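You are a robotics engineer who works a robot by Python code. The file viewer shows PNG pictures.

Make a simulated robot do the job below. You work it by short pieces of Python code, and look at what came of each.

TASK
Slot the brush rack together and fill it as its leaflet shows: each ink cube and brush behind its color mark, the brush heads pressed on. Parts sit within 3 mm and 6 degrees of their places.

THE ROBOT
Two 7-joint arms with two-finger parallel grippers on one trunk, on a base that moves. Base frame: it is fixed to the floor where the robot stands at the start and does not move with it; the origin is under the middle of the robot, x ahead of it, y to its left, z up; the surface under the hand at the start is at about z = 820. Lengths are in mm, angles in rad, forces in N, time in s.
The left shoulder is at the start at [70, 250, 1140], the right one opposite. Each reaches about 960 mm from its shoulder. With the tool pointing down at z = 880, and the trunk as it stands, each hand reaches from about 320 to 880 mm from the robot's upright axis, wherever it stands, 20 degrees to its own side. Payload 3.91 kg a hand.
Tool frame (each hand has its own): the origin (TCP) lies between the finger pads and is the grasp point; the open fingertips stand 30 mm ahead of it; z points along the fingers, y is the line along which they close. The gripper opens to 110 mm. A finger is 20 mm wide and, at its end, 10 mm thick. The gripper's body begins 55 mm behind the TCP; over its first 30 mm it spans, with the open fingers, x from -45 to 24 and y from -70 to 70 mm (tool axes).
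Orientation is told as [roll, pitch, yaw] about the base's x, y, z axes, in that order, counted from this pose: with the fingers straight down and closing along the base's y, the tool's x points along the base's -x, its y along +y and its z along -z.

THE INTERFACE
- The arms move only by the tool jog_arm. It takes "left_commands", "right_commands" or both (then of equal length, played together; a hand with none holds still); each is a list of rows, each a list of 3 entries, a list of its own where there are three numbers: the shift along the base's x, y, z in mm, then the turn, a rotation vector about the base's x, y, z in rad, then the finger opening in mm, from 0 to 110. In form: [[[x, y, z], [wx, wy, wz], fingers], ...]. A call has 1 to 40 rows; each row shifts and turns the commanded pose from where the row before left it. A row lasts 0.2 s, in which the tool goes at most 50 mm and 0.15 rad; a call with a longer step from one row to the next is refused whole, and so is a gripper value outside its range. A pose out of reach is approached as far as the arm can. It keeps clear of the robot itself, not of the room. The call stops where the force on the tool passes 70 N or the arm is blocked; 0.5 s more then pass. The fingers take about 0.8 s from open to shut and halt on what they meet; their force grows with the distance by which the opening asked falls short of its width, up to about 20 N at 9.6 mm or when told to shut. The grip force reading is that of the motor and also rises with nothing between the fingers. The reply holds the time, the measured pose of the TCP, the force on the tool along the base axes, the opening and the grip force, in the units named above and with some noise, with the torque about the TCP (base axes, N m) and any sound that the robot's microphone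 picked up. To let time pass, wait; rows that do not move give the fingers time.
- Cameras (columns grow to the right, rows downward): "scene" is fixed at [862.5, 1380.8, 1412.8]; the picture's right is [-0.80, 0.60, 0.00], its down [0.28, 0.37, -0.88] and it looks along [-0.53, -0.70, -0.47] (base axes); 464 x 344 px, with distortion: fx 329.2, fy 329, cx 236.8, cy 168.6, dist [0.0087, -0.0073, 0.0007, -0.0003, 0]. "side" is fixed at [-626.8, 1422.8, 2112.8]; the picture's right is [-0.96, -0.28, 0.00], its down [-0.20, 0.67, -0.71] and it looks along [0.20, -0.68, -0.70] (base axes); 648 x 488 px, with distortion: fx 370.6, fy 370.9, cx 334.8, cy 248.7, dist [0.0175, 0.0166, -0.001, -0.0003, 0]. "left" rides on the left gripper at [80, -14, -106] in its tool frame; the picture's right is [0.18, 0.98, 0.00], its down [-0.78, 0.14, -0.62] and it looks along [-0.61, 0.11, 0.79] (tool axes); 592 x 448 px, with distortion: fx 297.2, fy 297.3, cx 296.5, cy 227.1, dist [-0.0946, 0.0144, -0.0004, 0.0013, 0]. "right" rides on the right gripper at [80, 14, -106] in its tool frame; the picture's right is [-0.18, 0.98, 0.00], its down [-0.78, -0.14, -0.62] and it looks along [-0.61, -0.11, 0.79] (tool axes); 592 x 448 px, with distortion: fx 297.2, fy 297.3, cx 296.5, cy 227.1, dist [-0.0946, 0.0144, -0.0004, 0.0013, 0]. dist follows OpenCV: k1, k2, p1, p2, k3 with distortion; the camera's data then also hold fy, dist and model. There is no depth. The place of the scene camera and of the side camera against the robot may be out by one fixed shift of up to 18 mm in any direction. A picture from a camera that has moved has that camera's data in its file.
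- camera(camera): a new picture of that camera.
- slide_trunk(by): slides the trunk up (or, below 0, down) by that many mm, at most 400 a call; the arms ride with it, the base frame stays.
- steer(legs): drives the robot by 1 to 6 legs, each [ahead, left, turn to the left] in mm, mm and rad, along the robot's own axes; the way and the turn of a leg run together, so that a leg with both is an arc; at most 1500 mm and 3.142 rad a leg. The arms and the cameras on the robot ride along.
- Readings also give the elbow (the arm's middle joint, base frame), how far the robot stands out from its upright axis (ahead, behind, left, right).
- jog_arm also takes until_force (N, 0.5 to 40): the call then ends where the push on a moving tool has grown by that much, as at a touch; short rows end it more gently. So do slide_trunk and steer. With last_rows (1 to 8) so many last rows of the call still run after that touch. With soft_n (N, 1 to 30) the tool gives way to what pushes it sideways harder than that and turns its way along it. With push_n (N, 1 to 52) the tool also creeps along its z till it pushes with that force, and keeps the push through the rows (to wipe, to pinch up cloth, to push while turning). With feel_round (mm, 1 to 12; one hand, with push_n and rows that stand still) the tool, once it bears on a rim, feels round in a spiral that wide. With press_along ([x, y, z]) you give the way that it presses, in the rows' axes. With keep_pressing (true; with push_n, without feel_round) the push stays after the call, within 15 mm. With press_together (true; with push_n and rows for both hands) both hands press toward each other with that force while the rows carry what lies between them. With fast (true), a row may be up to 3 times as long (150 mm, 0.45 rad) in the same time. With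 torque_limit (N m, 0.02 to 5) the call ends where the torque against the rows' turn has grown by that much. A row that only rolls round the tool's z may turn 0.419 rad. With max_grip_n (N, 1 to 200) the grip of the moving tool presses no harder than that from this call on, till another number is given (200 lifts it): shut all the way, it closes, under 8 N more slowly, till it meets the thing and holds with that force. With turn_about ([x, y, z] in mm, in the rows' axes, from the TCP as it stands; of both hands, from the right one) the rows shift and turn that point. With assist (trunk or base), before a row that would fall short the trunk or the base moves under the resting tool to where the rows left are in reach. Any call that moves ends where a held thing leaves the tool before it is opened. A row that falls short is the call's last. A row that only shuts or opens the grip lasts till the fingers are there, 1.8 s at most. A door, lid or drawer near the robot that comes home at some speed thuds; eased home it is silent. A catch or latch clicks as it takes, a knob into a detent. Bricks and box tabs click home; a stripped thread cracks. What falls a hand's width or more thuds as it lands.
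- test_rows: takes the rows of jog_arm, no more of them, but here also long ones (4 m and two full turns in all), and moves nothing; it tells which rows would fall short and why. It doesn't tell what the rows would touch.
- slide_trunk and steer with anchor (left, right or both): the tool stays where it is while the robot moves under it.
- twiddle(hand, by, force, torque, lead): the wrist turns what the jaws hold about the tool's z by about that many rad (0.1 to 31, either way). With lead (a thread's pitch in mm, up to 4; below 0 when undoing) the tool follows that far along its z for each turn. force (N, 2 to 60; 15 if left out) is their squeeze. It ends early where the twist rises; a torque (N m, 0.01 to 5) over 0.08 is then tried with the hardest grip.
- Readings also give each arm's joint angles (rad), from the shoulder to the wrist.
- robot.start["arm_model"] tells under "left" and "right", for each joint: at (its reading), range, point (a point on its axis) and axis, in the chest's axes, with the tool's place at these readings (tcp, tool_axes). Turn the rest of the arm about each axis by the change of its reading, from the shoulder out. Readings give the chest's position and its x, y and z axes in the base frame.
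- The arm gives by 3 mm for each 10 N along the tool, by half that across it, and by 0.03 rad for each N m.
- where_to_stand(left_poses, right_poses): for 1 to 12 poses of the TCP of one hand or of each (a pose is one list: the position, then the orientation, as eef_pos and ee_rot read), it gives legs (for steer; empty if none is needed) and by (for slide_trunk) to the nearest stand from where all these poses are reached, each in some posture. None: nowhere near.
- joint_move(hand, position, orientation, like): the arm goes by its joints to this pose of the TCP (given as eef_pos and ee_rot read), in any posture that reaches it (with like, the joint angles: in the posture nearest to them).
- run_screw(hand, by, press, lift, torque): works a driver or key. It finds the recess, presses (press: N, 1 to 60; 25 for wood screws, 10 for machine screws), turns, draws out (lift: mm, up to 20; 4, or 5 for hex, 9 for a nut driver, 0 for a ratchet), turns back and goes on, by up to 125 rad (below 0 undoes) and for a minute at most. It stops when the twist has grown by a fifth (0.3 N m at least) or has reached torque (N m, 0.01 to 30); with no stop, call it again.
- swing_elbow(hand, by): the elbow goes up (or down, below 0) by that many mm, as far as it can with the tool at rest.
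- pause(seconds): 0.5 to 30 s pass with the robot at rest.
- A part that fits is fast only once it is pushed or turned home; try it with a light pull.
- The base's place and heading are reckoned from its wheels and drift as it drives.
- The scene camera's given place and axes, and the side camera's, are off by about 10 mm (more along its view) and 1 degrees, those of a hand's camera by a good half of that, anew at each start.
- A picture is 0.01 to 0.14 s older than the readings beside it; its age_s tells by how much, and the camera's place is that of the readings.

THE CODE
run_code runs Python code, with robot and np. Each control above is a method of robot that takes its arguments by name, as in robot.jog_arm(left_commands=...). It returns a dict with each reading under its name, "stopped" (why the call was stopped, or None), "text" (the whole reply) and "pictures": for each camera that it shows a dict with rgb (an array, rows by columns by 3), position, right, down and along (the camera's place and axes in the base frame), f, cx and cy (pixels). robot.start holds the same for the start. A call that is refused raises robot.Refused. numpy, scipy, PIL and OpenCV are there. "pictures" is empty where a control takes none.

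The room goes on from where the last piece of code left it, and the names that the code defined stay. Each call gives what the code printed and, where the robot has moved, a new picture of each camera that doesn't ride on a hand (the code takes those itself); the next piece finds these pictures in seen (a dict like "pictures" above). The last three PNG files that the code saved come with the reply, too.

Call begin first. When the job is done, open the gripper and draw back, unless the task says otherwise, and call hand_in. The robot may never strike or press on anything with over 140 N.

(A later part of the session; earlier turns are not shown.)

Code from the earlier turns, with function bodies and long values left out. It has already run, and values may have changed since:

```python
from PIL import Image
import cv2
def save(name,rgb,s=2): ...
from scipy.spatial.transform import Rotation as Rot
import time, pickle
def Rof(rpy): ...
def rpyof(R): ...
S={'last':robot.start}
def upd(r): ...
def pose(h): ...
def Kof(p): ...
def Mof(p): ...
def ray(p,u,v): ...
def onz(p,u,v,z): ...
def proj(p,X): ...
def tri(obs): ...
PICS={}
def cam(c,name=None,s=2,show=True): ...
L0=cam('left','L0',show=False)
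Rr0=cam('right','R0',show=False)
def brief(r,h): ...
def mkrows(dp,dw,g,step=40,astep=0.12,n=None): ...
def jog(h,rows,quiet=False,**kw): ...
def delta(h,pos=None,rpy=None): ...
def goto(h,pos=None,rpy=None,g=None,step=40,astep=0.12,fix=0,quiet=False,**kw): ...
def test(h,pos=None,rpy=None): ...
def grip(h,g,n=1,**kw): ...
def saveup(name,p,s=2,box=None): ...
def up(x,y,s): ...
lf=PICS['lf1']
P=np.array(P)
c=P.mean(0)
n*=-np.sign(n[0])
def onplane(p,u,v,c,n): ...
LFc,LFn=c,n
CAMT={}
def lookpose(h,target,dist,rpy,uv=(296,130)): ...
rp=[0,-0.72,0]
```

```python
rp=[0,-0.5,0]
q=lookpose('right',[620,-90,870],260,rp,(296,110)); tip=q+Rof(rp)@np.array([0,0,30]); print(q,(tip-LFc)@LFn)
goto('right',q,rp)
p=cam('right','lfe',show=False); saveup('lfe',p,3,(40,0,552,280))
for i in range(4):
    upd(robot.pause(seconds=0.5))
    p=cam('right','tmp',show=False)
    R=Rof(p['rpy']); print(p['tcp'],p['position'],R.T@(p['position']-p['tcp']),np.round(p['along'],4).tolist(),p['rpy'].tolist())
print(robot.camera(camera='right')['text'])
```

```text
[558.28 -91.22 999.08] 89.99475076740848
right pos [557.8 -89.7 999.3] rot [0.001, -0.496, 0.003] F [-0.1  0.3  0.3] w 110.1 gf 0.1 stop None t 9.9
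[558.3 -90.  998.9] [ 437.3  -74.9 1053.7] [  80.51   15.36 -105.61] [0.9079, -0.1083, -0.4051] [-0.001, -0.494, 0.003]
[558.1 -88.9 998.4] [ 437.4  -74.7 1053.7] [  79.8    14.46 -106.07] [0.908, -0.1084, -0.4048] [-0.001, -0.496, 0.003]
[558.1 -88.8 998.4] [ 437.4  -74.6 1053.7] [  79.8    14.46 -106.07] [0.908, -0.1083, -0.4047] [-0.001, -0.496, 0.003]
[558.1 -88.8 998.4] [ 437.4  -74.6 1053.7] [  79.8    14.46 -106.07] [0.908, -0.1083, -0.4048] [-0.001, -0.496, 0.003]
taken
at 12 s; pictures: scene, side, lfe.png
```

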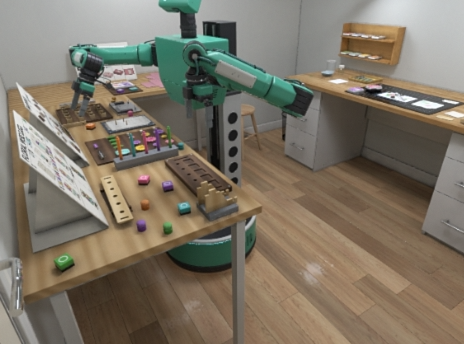

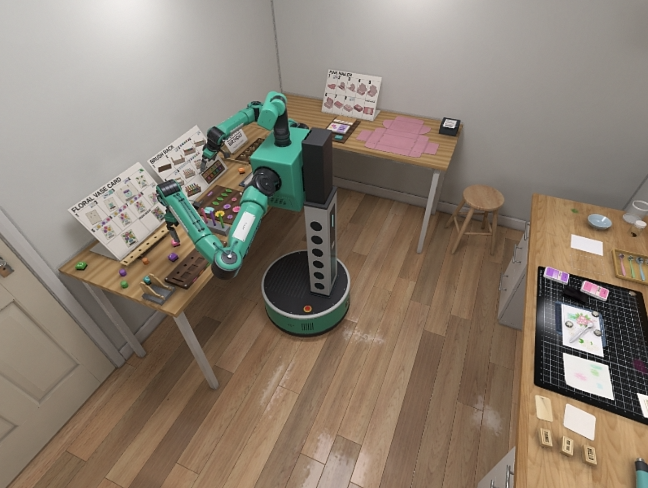

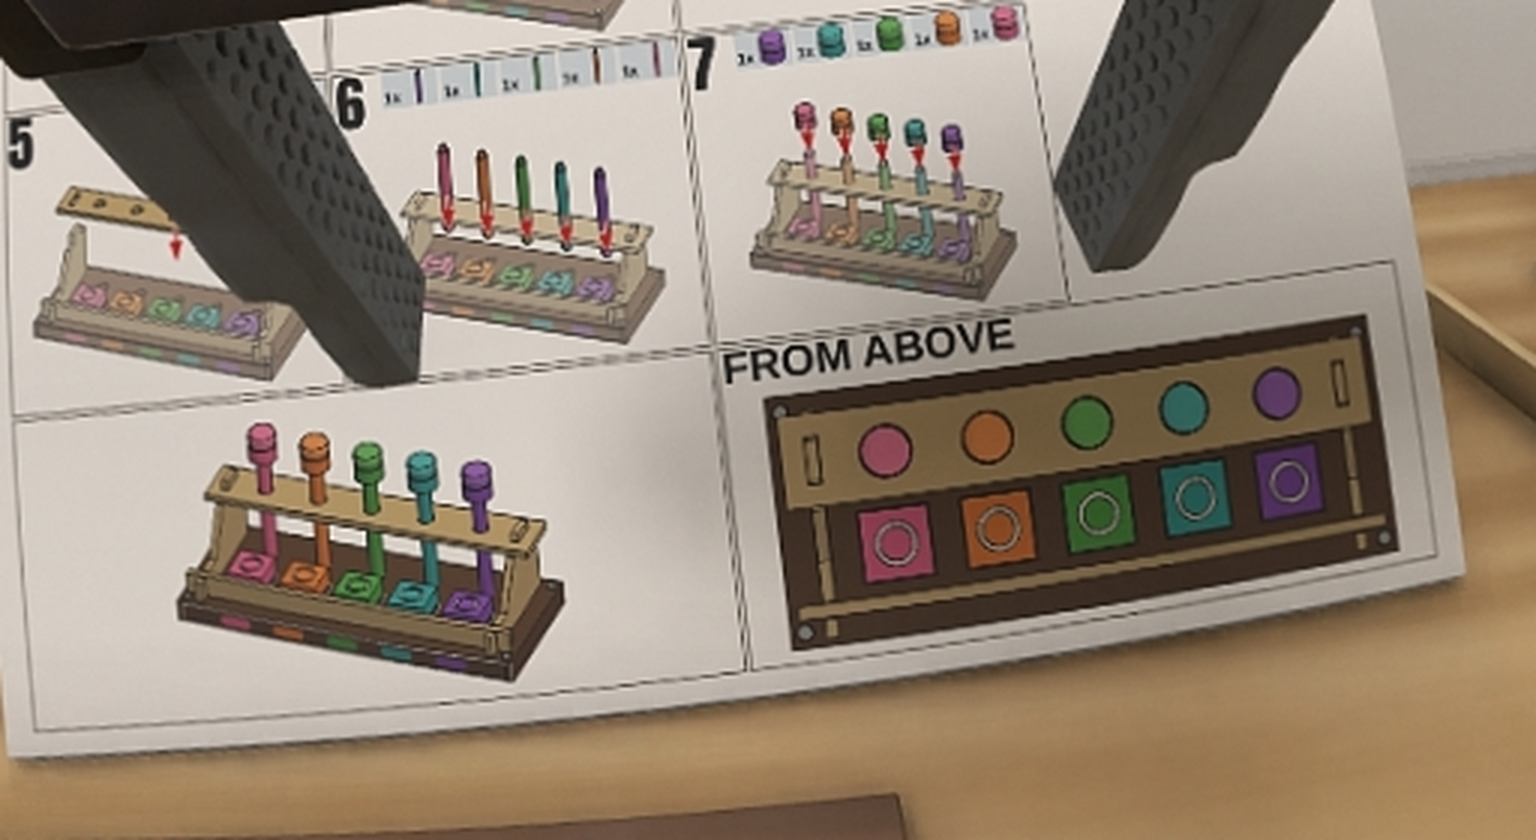

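```python
def settle(t=1.0): return upd(robot.pause(seconds=t))
def ortho(p,z,xr,yr,s=3,grid=20,name=None,marks=None):
    xs=xr[1]-(np.arange(int((xr[1]-xr[0])*s))+.5)/s; ys=yr[1]-(np.arange(int((yr[1]-yr[0])*s))+.5)/s
    X,Y=np.meshgrid(xs,ys,indexing='ij')
    P=np.stack([X,Y,np.full_like(X,z)],-1).reshape(-1,3)
    uv=projf(p,P).reshape(X.shape+(2,)).astype(np.float32)
    im=cv2.remap(p['rgb'],uv[...,0],uv[...,1],cv2.INTER_CUBIC)
    raw=im.copy()
    if grid:
        ov=im.copy()
        for x in np.arange(np.ceil(xr[0]/grid)*grid,xr[1],grid):
            v=int((xr[1]-x)*s); cv2.line(ov,(0,v),(im.shape[1],v),(255,255,255),1)
        for y in np.arange(np.ceil(yr[0]/grid)*grid,yr[1],grid):
            u=int((yr[1]-y)*s); cv2.line(ov,(u,0),(u,im.shape[0]),(255,255,255),1)
        im=cv2.addWeighted(ov,0.3,im,0.7,0)
        for x in np.arange(np.ceil(xr[0]/grid)*grid,xr[1],grid):
            cv2.putText(im,'%d'%x,(2,int((xr[1]-x)*s)-2),0,0.45,(255,255,0),1,cv2.LINE_AA)
        for y in np.arange(np.ceil(yr[0]/grid)*grid,yr[1],grid):
            cv2.putText(im,'%d'%y,(int((yr[1]-y)*s)+2,12),0,0.45,(255,255,0),1,cv2.LINE_AA)
    if marks is not None:
        for m in marks: cv2.drawMarker(im,(int((yr[1]-m[1])*s),int((xr[1]-m[0])*s)),(255,0,0),0,8,1)
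    if name: Image.fromarray(im).save(name+'.png')
    return im
def projf(p,P):
    c=(np.atleast_2d(P)-p['position'])@Mof(p).T
    zz=np.where(c[:,2]>1,c[:,2],1e-3); x=c[:,0]/zz; y=c[:,1]/zz
    k1,k2,p1,p2,k3=p['dist']; r2=x*x+y*y; f=1+k1*r2+k2*r2*r2+k3*r2**3
    xd=x*f+2*p1*x*y+p2*(r2+2*x*x); yd=y*f+p1*(r2+2*y*y)+2*p2*x*y
    return np.clip(np.stack([p['f']*xd+p['cx'],p.get('fy',p['f'])*yd+p['cy']],-1),-1e4,1e4)
goto('right',[500,-150,1080],[0,0,0],quiet=True)
goto('right',[520,-400,1100],[0,0,0]); settle()
p=cam('right','s1',show=False); saveup('s1',p,2.5,(0,0,592,310))
goto('right',[340,-380,1080],[0,0,0]); settle()
p=cam('right','s2',show=False); saveup('s2',p,2.5,(0,0,592,310))
```

```text
right pos [ 521.  -400.7 1097.6] rot [-0.007, 0.003, 0.0] F [0.2 1.1 0.1] w 110.1 gf 0.1 stop None t 15.3
right pos [ 339.7 -379.1 1079.5] rot [0.001, -0.006, -0.003] F [-0.5  0.1  0.1] w 110.1 gf 0.2 stop None t 17.8
at 19 s; pictures: scene, side, s1.png, s2.png
```

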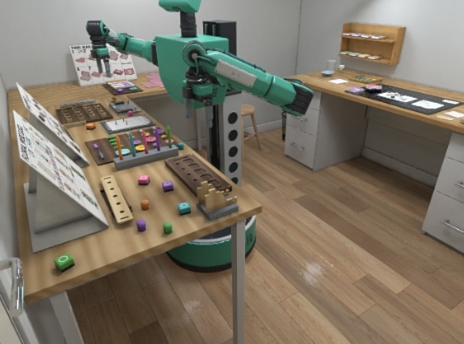

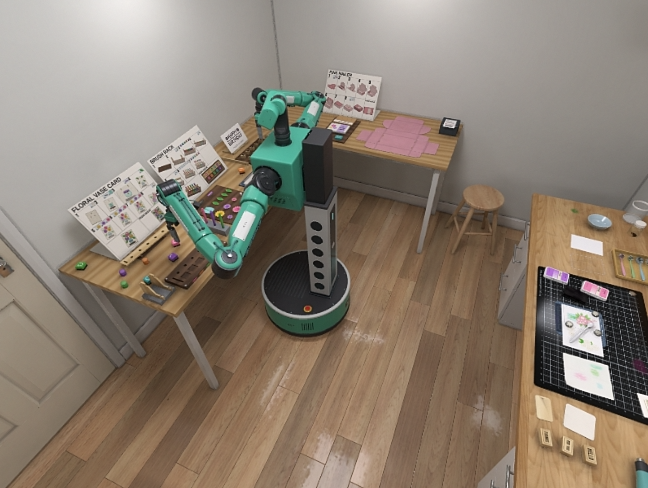

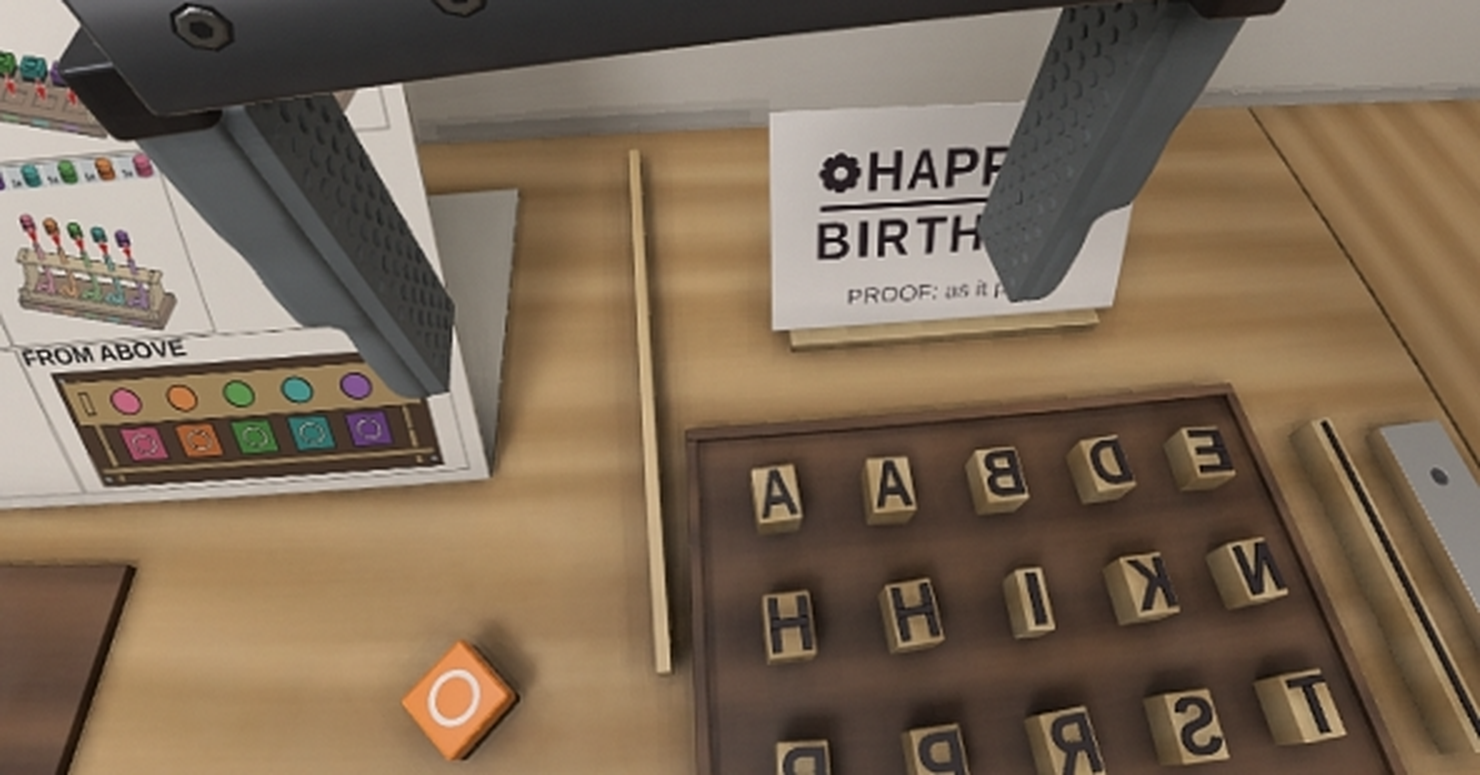

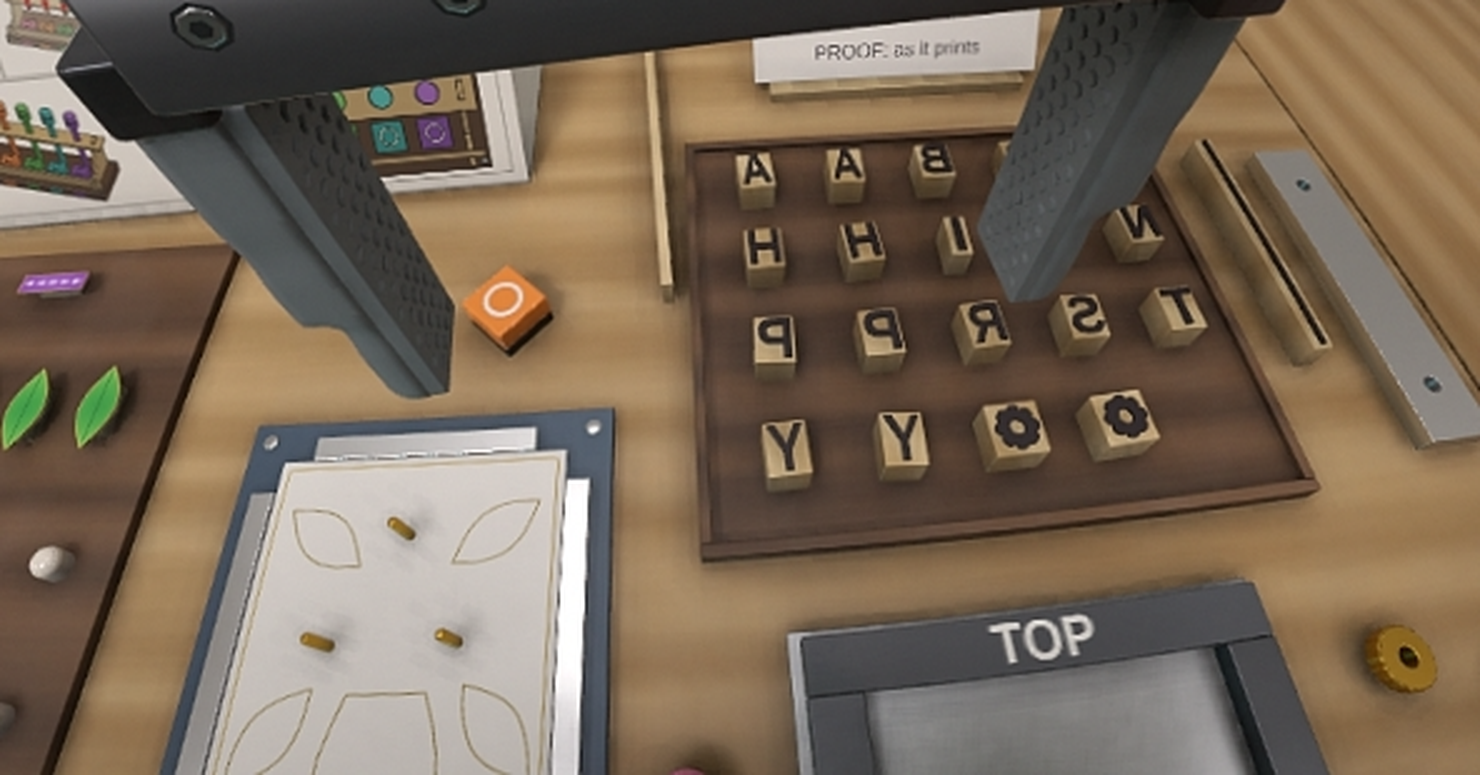

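```python
goto('right',[330,-380,1030],[0,0.35,0]); settle()
p=cam('right','s3',show=False); saveup('s3',p,2.5,(0,0,592,310))
goto('left',[480,480,1100],[0,0,0]); settle()
p=cam('left','s4',show=False); saveup('s4',p,2.5,(0,0,592,310))
goto('left',[380,280,1120],[0,0.15,0]); settle()
p=cam('left','s5',show=False); saveup('s5',p,2.5,(0,0,592,310))
print(S['last']['text'])
```

```text
right pos [ 329.7 -381.6 1031.3] rot [0.001, 0.35, 0.0] F [ 0.1 -0.2  0.7] w 110.1 gf 0.1 stop None t 19.8
left pos [ 477.6  482.2 1102.3] rot [-0.003, 0.001, 0.0] F [0.3 1.  0.4] w 110.0 gf 0.0 stop None t 22.9
left pos [ 381.   279.5 1119.5] rot [0.007, 0.148, 0.001] F [ 0.2 -0.4  0. ] w 110.0 gf 0.1 stop None t 25.7
time_s: 26.7
left_eef_pos: [381.5, 279.0, 1119.0]
left_ee_rot: [0.007, 0.15, 0.001]
left_force: [0.4, -0.3, 0.2]
left_mean force: [0.09, 0.13, 0.22]
left_wrist_torque: [-0.02, 0.04, -0.03]
left_gripper_width: 110.0
left_gripper_force: 0.0
left_joint angles: [-0.731, 2.065, 1.119, 2.232, 2.176, -1.663, 1.079]
left_elbow: [215.6, 593.4, 1293.5]
right_eef_pos: [328.4, -381.8, 1032.4]
right_ee_rot: [0.0, 0.345, -0.003]
right_force: [-0.1, -1.0, 0.2]
right_mean force: [0.09, 0.15, -0.38]
right_wrist_torque: [0.02, 0.02, -0.02]
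right_gripper_width: 110.1
right_gripper_force: 0.0
right_joint angles: [1.534, 1.449, -1.314, 2.299, -1.147, 1.953, -2.203]
right_elbow: [137.2, -645.2, 1147.8]
trunk travel left (down, up): [-581.0, 359.0]
robot x, y, heading: [-2.2, -1.7, -0.002]
stands out: [468.0, 290.0, 671.0, 720.0]
chest position: [3.6, -0.6, 1144.3]
chest axes: [[1.0, 0.0, -0.0024], [0.0, 1.0, 0.0003], [0.0024, -0.0003, 1.0]]
at 27 s; pictures: scene, side, s3.png, s4.png, s5.png
```

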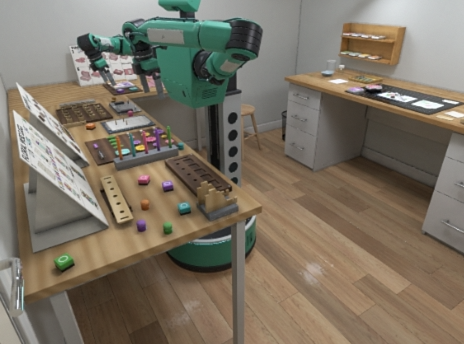

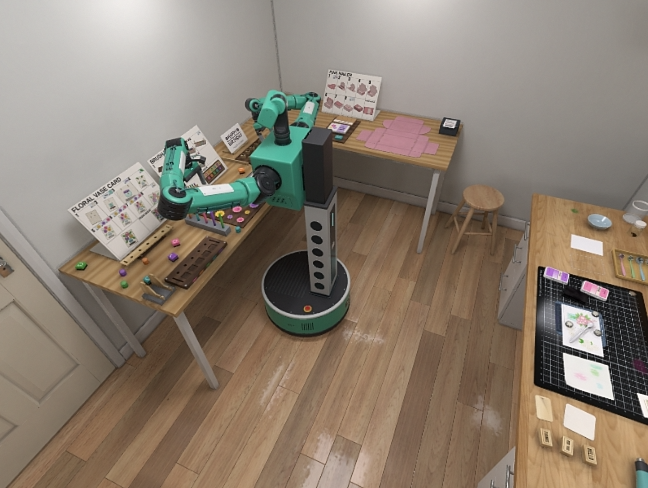

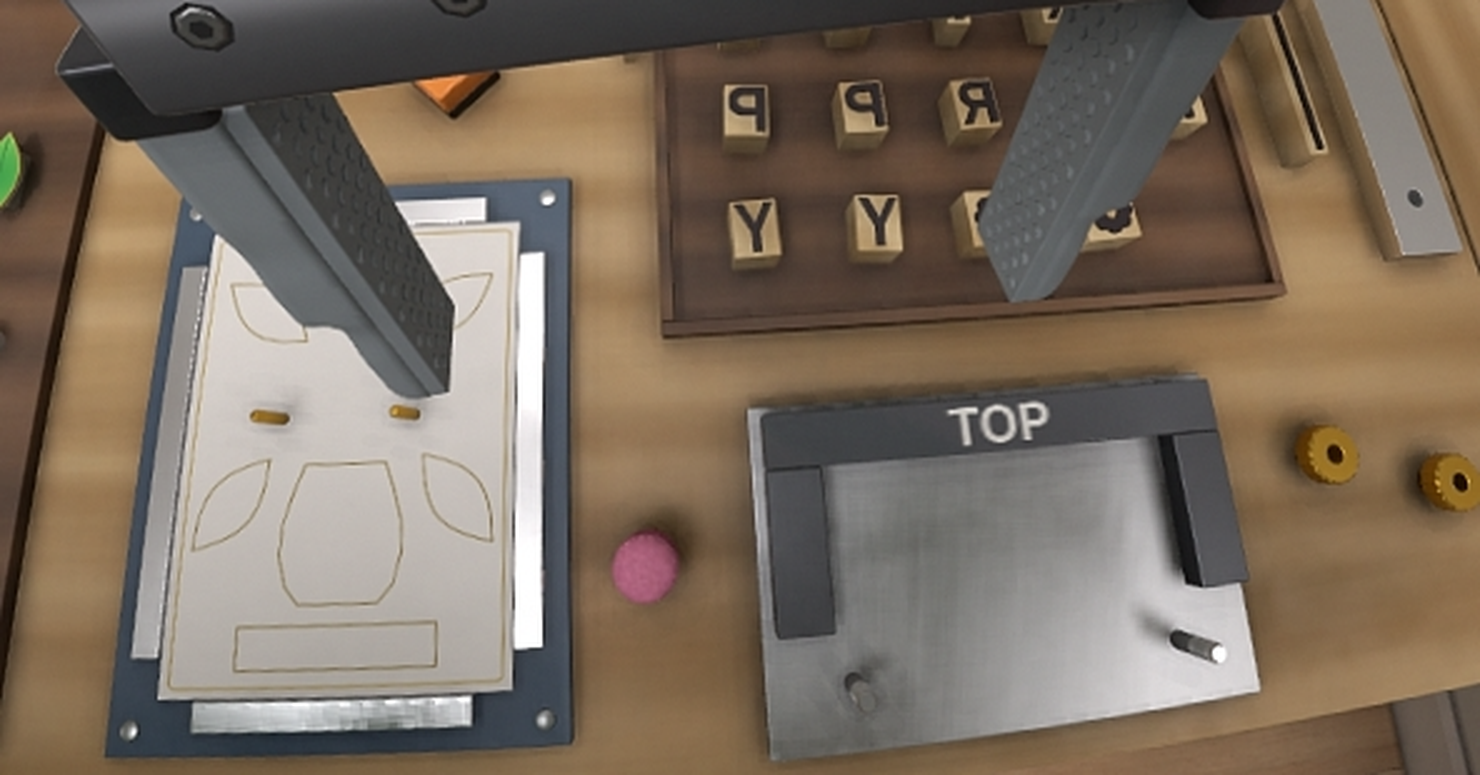

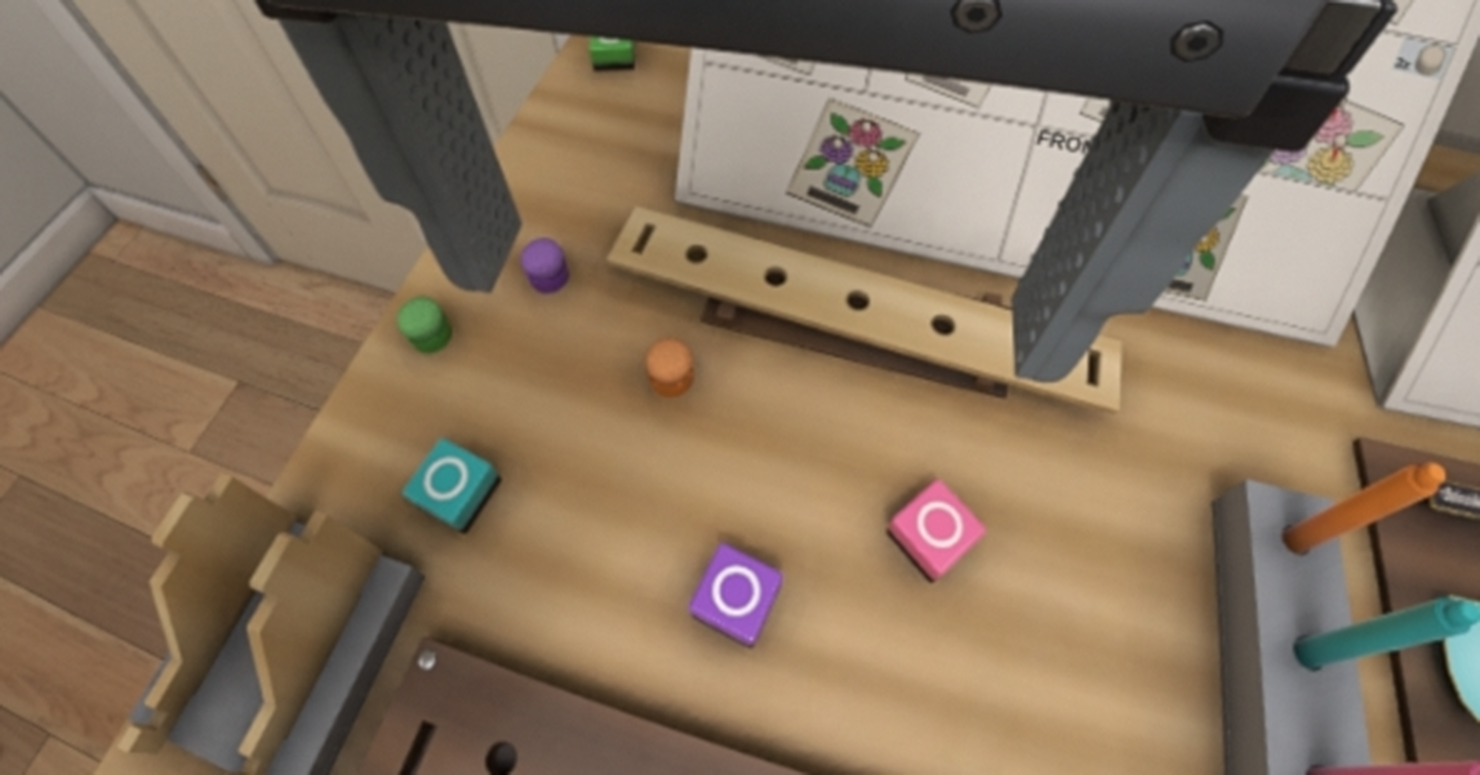

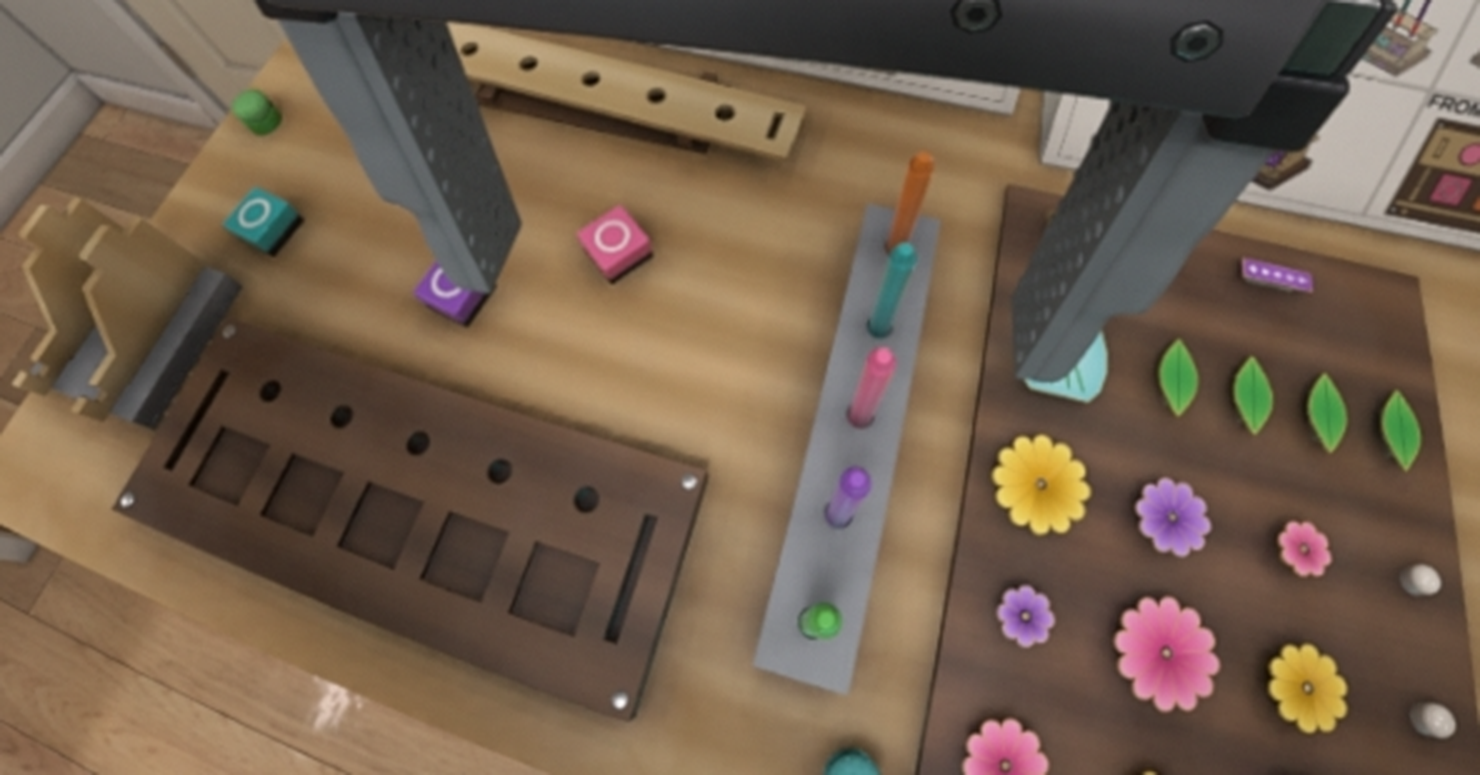

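```python
r=upd(robot.slide_trunk(by=100)); print(r['chest position'])
goto('left',[400,450,1150],[0,0,0])
tgt=[440,-380,830]
views=[(0,0,0,260),(0,0,0.6,260),(0,0.25,1.1,260),(0,0,-0.6,260),(0,0.2,-1.2,270),(0,-0.15,-1.6,300),(0.3,0.1,-0.9,280),(-0.3,0.1,-0.3,280),(0.25,0.3,0.2,260),(0,-0.3,0,300)]
for v in views:
    q=lookpose('right',tgt,v[3],v[:3],(296,120)); print(v,q,q+Rof(v[:3])@np.array([0,0,30]))
    test('right',q,v[:3])
```

```text
[2.7, -0.7, 1245.4]
left pos [ 399.8  451.8 1150. ] rot [-0.001, 0.003, -0.002] F [0.  0.4 0.2] w 110.0 gf 0.1 stop None t 30.1
(0, 0, 0, 260) [ 440.53 -379.91  970.59] [ 440.53 -379.91  940.59]
every row is in reach
(0, 0, 0.6, 260) [ 440.39 -379.62  970.59] [ 440.39 -379.62  940.59]
every row is in reach
(0, 0.25, 1.1, 260) [ 455.93 -348.5   966.08] [ 452.56 -355.12  937.02]
right hand would fall short: row 8, 9, 10 (row 8: joint 7 at its end (1 is at the shoulder); short by 7.0 mm and 0.035 rad; another posture of the arm reaches the last pose; with assist the robot looks for a place from which the rows are in reach)
(0, 0, -0.6, 260) [ 440.49 -380.22  970.59] [ 440.49 -380.22  940.59]
every row is in reach
(0, 0.2, -1.2, 270) [ 450.51 -405.24  977.6 ] [ 448.35 -399.68  948.2 ]
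every row is in reach
(0, -0.15, -1.6, 300) [ 443.44 -341.79 1004.83] [ 443.31 -346.27  975.17]
every row is in reach
(0.3, 0.1, -0.9, 280) [ 409.98 -416.18  982.61] [ 415.14 -408.43  954.1 ]
every row is in reach
(-0.3, 0.1, -0.3, 280) [ 463.46 -336.68  981.9 ] [ 458.1  -344.31  953.39]
every row is in reach
(0.25, 0.3, 0.2, 260) [ 486.85 -405.9   960.  ] [ 476.96 -400.33  932.23]
every row is in reach
(0, -0.3, 0, 300) [ 376.01 -377.68  997.15] [ 384.87 -377.68  968.49]
every row is in reach
at 30 s; pictures: scene, side
```

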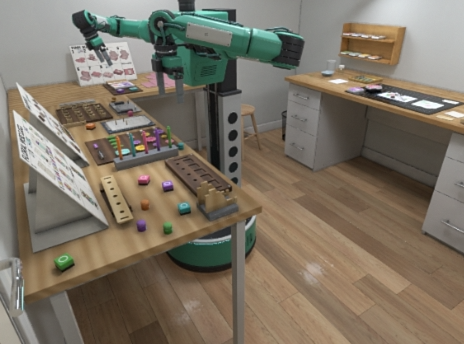

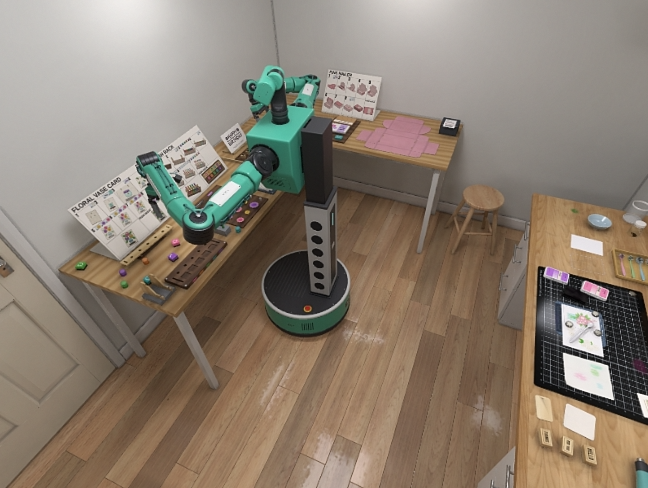

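```python
views=[(0,0,0,260),(0,-0.3,0,300),(0.25,0.3,0.2,260),(0,0,0.6,260),(0,0.2,0.85,270),(-0.3,0.1,-0.3,280),(0,0,-0.6,260),(0.3,0.1,-0.9,280),(0,0.2,-1.2,270),(0,-0.15,-1.6,300),(0,0,-1.6,240),(0,0,-2.1,260),(0,0,-2.6,260),(0,0,-1.0,330),(0,0,-0.1,330)]
CR=[]
for i,v in enumerate(views):
    q=lookpose('right',tgt,v[3],v[:3],(296,120))
    r=goto('right',q,v[:3],quiet=True)
    if r['stopped']: break
    settle(1.5); p=cam('right','cr%d'%i,show=False); p['q']=S['last']['right_joint angles']; CR.append(p)
    R=Rof(p['rpy']); print(i,p['tcp']-q,R.T@(p['position']-p['tcp']))
m=np.vstack([np.hstack([cv2.resize(CR[i*3+j]['rgb'][:310],None,fx=.8,fy=.8) for j in range(3)]) for i in range(5)]); save('m',m,1)
```

```text
0 [1.87 2.11 0.11] [  78.77   14.3  -107.19]
1 [-0.81 -0.42  3.35] [  80.62   12.46 -106.86]
2 [-0.55 -0.4  -4.3 ] [  80.47   14.93 -106.28]
3 [ 0.21 -0.48  0.81] [  81.8    15.8  -104.84]
4 [-6.55 -6.26 -1.  ] [  80.82   12.96 -106.47]
5 [1.24 0.48 0.4 ] [  81.01   13.76 -105.31]
6 [-0.49 -1.08  0.31] [  79.38   14.59 -106.19]
7 [-1.48  0.48 -0.41] [  78.88   16.42 -106.58]
8 [ 0.89  0.74 -0.9 ] [  78.95   14.45 -106.72]
9 [ 0.46  0.19 -0.13] [  78.56   14.44 -106.67]
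10 [-1.38 -1.06 -0.48] [  79.9    14.99 -105.27]
11 [2.19 0.41 2.01] [  79.85   13.75 -105.46]
12 [-1.49 -0.85 -0.69] [  78.85   14.14 -105.36]
13 [ 0.66 -0.48 -1.1 ] [  81.76   15.42 -106.68]
14 [2.44 0.84 0.2 ] [  81.18   14.66 -106.09]
at 77 s; pictures: scene, side, m.png
```

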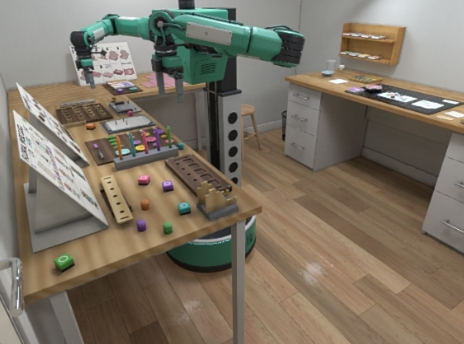

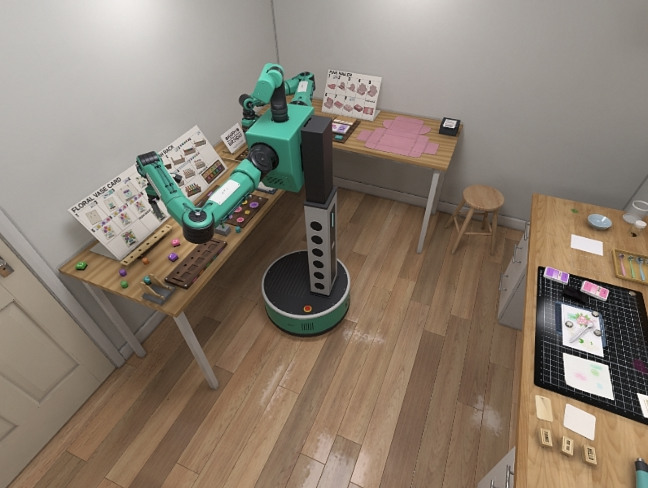

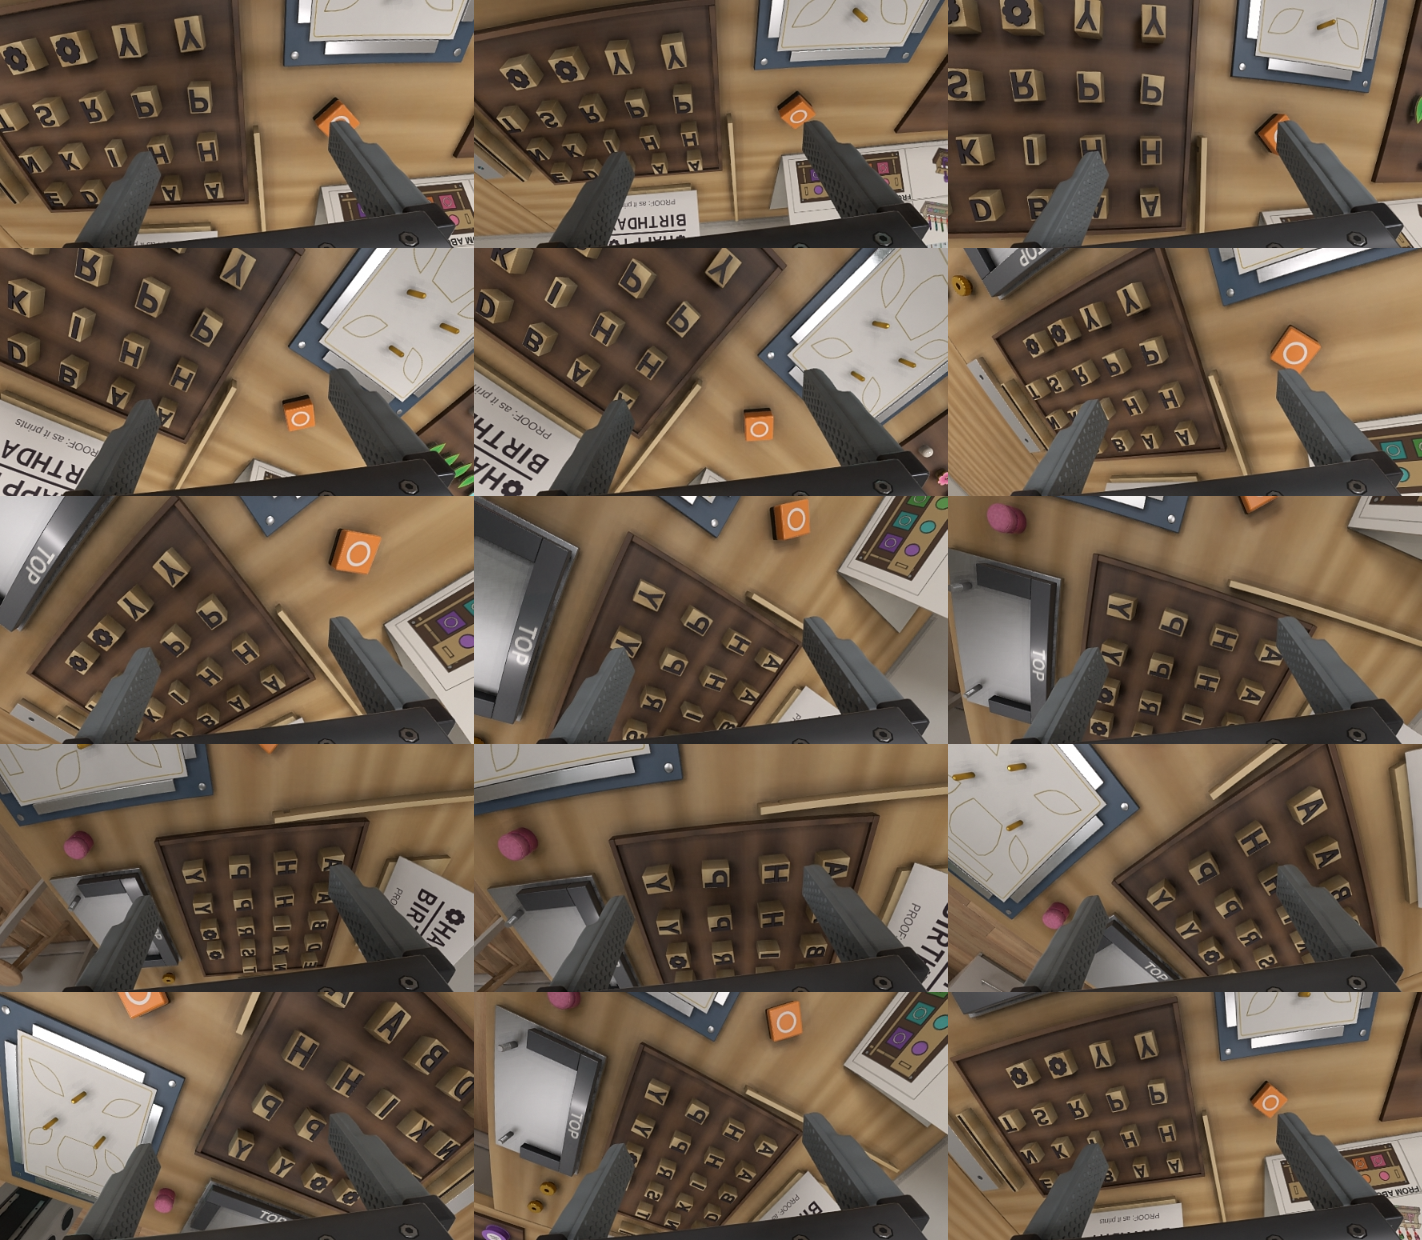

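```python
from scipy.optimize import least_squares
import scipy.sparse as sp
def gmask(h):
    m=np.full((448,592),255,np.uint8)
    if h=='right':
        polys=[[(0,330),(592,240),(592,448),(0,448)],[(70,330),(100,260),(135,215),(170,180),(195,180),(206,215),(170,320)],[(402,145),(440,145),(465,170),(480,172),(540,245),(575,250),(592,300),(450,290),(402,195)]]
    else:
        polys=[[(0,245),(592,315),(592,448),(0,448)],[(40,250),(78,245),(125,180),(145,175),(160,150),(192,150),(192,200),(155,275)],[(378,215),(390,185),(415,187),(450,225),(470,290),(510,310),(410,310)]]
    for q in polys: cv2.fillPoly(m,[np.array(q,np.int32)],0)
    return cv2.erode(m,np.ones((7,7),np.uint8),borderValue=0)
def gray(p):
    if 'g' not in p: p['g']=cv2.cvtColor(p['rgb'],cv2.COLOR_RGB2GRAY).astype(np.float32)
    return p['g']
def patch(p,X,half,res,mask=None):
    g=np.arange(-half,half+1e-6,res); A,B=np.meshgrid(g,g,indexing='ij')
    P=np.stack([X[0]+A,X[1]+B,np.full_like(A,X[2])],-1).reshape(-1,3)
    uv=projf(p,P).reshape(A.shape+(2,)).astype(np.float32)
    if mask is not None:
        if cv2.remap(mask,uv[...,0],uv[...,1],cv2.INTER_NEAREST).min()==0: return None
    return cv2.remap(gray(p),uv[...,0],uv[...,1],cv2.INTER_CUBIC)
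def match(T,I):
    c=cv2.matchTemplate(I,T,cv2.TM_CCOEFF_NORMED); i,j=np.unravel_index(c.argmax(),c.shape)
    if i in(0,c.shape[0]-1) or j in(0,c.shape[1]-1): return None
    w=c[i-1:i+2,j-1:j+2].astype(float)
    g=np.array([w[2,1]-w[0,1],w[1,2]-w[1,0]])/2; H=np.array([[w[2,1]+w[0,1]-2*w[1,1],(w[2,2]+w[0,0]-w[0,2]-w[2,0])/4],[0,w[1,2]+w[1,0]-2*w[1,1]]]);H[1,0]=H[0,1]
    if np.linalg.eigvalsh(H).max()>-1e-3: return None
    d=-np.linalg.solve(H,g)
    if abs(d).max()>1: return None
    return np.array([i,j])+d-(np.array(c.shape)-1)/2,c[i,j]
def tracks(V,seeds,mask,half=6,srch=8,res=0.4,thr=0.85):
    out=[]
    for k,X in seeds:
        T=patch(V[k],X,half,res,mask)
        if T is None: continue
        obs={k:projf(V[k],X)[0]}
        for j,p in enumerate(V):
            if j==k: continue
            if patch(p,X,half+2,2,mask) is None: continue
            m=match(T,patch(p,X,half+srch,res))
            if m is None or m[1]<thr: continue
            obs[j]=projf(p,X+np.r_[m[0]*res,0])[0]
        if len(obs)>=4: out.append((k,obs))
    return out
def applyhe(p,x,src='cam'):
    # x: shift and turn of the camera in its own axes
    q=dict(p)
    if src=='cam': pos=p.get('pos0',p['position']); M=p.get('M0',Mof(p))
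    else:
        R=Rof(p['rpy']); t,Mc=CAMN[p['hand']]; pos=p['tcp']+R@t; M=Mc@R.T
    q['pos0']=p.get('pos0',p['position']); q['M0']=p.get('M0',Mof(p))
    U,_,Vt=np.linalg.svd(M); M=U@Vt
    q['position']=pos+M.T@x[:3]; M=Rot.from_rotvec(x[3:6]).as_matrix().T@M
    q['right'],q['down'],q['along']=M
    return q
def meanmount(V):
    t=np.mean([Rof(p['rpy']).T@(p['position']-p['tcp']) for p in V],0); M=np.mean([Mof(p)@Rof(p['rpy']) for p in V],0)
    U,_,Vt=np.linalg.svd(M); return t,U@Vt
CAMN={'right':meanmount(CR)}; print(CAMN['right'][0],np.round(CAMN['right'][1],4).tolist())
def seedsof(V,mask,z,n=40,views=None):
    s=[]
    for k in (views or range(len(V))):
        c=cv2.goodFeaturesToTrack(gray(V[k]),n,0.05,14,mask=mask,blockSize=7)
        for u,v in c[:,0]:
            X=onz(V[k],u,v,z)
            if np.linalg.norm(X-V[k]['position'])<400: s.append((k,X))
    return s
def trin(V,obs):
    return tri([(V[j],*uv) for j,uv in obs.items()])[0]
def ba(V,TR,x0,src='cam',perview=None):
    vi=np.array([j for k,o in TR for j in o]); pi=np.array([i for i,(k,o) in enumerate(TR) for j in o]); UV=np.array([uv for k,o in TR for uv in o.values()])
    W=[applyhe(p,x0,src) for p in V]; P0=np.array([trin(W,o) for k,o in TR]); nv=len(V) if perview else 0
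    def f(x):
        P=x[6+6*nv:].reshape(-1,3); res=np.zeros_like(UV)
        for j,p in enumerate(V):
            m=vi==j
            if m.any(): res[m]=projf(applyhe(p,(x[:6]+(x[6+6*j:12+6*j] if nv else 0))*sc6,src),P[pi[m]])-UV[m]
        return np.r_[res.ravel(),(x[6:6+6*nv].reshape(-1,6)*sc6/np.repeat(perview,3)*0.3).ravel() if nv else []]
    sc6=np.array([1,1,1,.004,.004,.004])
    Sp=sp.lil_matrix((UV.size+6*nv,6+6*nv+P0.size),dtype=int); Sp[:UV.size,:6]=1
    for n,(j,i) in enumerate(zip(vi,pi)):
        Sp[2*n:2*n+2,6+6*nv+3*i:9+6*nv+3*i]=1
        if nv: Sp[2*n:2*n+2,6+6*j:12+6*j]=1
    for n in range(6*nv): Sp[UV.size+n,6+n]=1
    s=least_squares(f,np.r_[x0/sc6,np.zeros(6*nv),P0.ravel()],jac_sparsity=Sp,loss='soft_l1',f_scale=0.5,max_nfev=40,tr_options=dict(atol=1e-10,btol=1e-10))
    e=np.linalg.norm(s.fun[:UV.size].reshape(-1,2),axis=1)
    print(src,'n',len(TR),len(e),'median px',np.median(e).round(3),'he',s.x[:3],np.round(s.x[3:6]*.004,4).tolist())
    return s.x[:6]*sc6,s.x[6+6*nv:].reshape(-1,3),e,pi,s.x[6:6+6*nv].reshape(-1,6)*sc6
t0=time.time()
mk=gmask('right'); TR=tracks(CR,seedsof(CR,mk,838,30,[0,2,3,6,8,10,12]),mk,thr=0.8); print(len(TR),time.time()-t0)
x,P,e,pi,_=ba(CR,TR,np.zeros(6)); print(time.time()-t0)
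```

```text
[  80.05   14.47 -106.13] [[-0.1783, 0.984, 0.0001], [-0.7756, -0.1405, -0.6154], [-0.6055, -0.1098, 0.7882]]
147 4.463351488113403
cam n 147 1507 median px 1.042 he [-2.47  2.49 -5.14] [-0.0131, 0.0045, 0.0099]
7.316468954086304
at 77 s; pictures: none, as the robot has not moved
```

```python
def refine(V,TR,P,x,mk,pv=None,thr=0.9,srch=4):
    W=[applyhe(p,x+(pv[j] if pv is not None else 0)) for j,p in enumerate(V)]
    seeds=[(k,onz(W[k],*o[k],X[2])) for (k,o),X in zip(TR,P) if 810<X[2]<870]
    return tracks(W,seeds,mk,half=4,srch=srch,res=0.3,thr=thr)
TR2=refine(CR,TR,P,x,mk); 
x,P,e,pi,pv=ba(CR,TR2,x,perview=(1.5,0.005))
good=[i for i in range(len(TR2)) if np.median(e[pi==i])<0.5]
TR3=refine(CR,[TR2[i] for i in good],P[good],x,mk,pv,thr=0.92,srch=2)
x,P,e,pi,pv=ba(CR,TR3,x,perview=(1.5,0.005))
good=[i for i in range(len(TR3)) if np.median(e[pi==i])<0.35]; TR3=[TR3[i] for i in good]
for src in('cam','tcp'):
    xx,P,e,pi,_=ba(CR,TR3,x,src)
    xx,P,e,pi,pv=ba(CR,TR3,x,src,perview=(1.5,0.005)); print((pv*[1,1,1,1000,1000,1000]).std(0))
    if src=='cam': XR=xx; print(pv*[1,1,1,1000,1000,1000]); print(np.sort(P[:,2]))
```

```text
cam n 137 1238 median px 0.099 he [-2.37  0.32  5.32] [-0.0082, 0.0095, -0.0027]
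cam n 126 1037 median px 0.096 he [-2.4   0.29  5.51] [-0.008, 0.0096, -0.0029]
cam n 126 1037 median px 0.957 he [-2.84  0.92 -1.14] [-0.0137, 0.0069, 0.008]
cam n 126 1037 median px 0.096 he [-2.4   0.29  5.51] [-0.008, 0.0096, -0.0029]
[0.56 0.74 0.52 1.01 1.07 1.07]
[[-0.68 -1.55 -0.43 -0.67 -0.95  0.3 ]
 [ 0.77 -0.09  0.78  0.77  1.4   3.54]
 [ 0.03 -0.12 -0.3   0.87 -1.13 -1.24]
 [-0.47  1.2  -0.15  0.19 -1.15 -0.03]
 [ 1.09  0.5   1.06  0.47 -0.65  0.22]
 [ 0.25  0.61  0.23  0.74 -1.16 -0.5 ]
 [-0.4  -0.55  0.19  1.39 -0.14  0.13]
 [-0.63 -0.85  0.29  0.56  0.56 -0.08]
 [-0.06 -0.66  0.12  0.98  0.44 -0.45]
 [ 0.01 -0.26  0.04  0.41  0.27 -0.1 ]
 [-0.1   0.69 -0.42 -1.25  0.25 -0.79]
 [-0.04  0.21  0.33 -0.32  1.72 -1.13]
 [ 1.15 -0.52 -1.   -2.35 -1.22  0.64]
 [-0.43  1.21  0.05 -0.48  2.17  0.16]
 [-0.32  0.15 -0.77 -1.39 -0.31 -0.42]]
[824.08 824.33 825.91 825.98 826.81 829.36 829.44 829.46 829.98 830.56
 830.66 830.66 830.75 830.8  830.82 830.84 830.84 840.08 840.16 840.19
 841.32 841.71 841.86 849.13 849.58 849.61 849.64 849.67 849.7  849.73
 849.74 849.76 849.77 849.79 849.8  849.81 849.82 849.85 849.87 849.9
 849.91 849.91 849.91 849.91 849.91 849.91 849.92 849.92 849.92 849.95
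 849.95 849.96 849.97 850.   850.   850.   850.   850.01 850.01 850.03
 850.03 850.04 850.04 850.05 850.06 850.06 850.06 850.07 850.08 850.08
 850.09 850.09 850.1  850.1  850.12 850.12 850.13 850.14 850.14 850.15
 850.15 850.16 850.16 850.16 850.16 850.17 850.17 850.17 850.2  850.22
 850.23 850.24 850.26 850.26 850.28 850.29 850.31 850.31 850.31 850.32
 850.34 850.34 850.34 850.34 850.37 850.38 850.39 850.39 850.41 850.42
 850.43 850.46 850.48 850.5  850.5  850.51 850.61 850.62 850.64 850.67
 850.68 850.71 850.72 850.84 851.18 851.43]
tcp n 126 1037 median px 0.456 he [-2.06 -0.07  7.82] [-0.0049, 0.0093, -0.0032]
tcp n 126 1037 median px 0.096 he [-1.85 -2.5  11.19] [-0.0078, 0.0074, -0.0001]
[0.47 0.44 0.49 1.29 1.05 0.98]
at 77 s; pictures: none, as the robot has not moved
```

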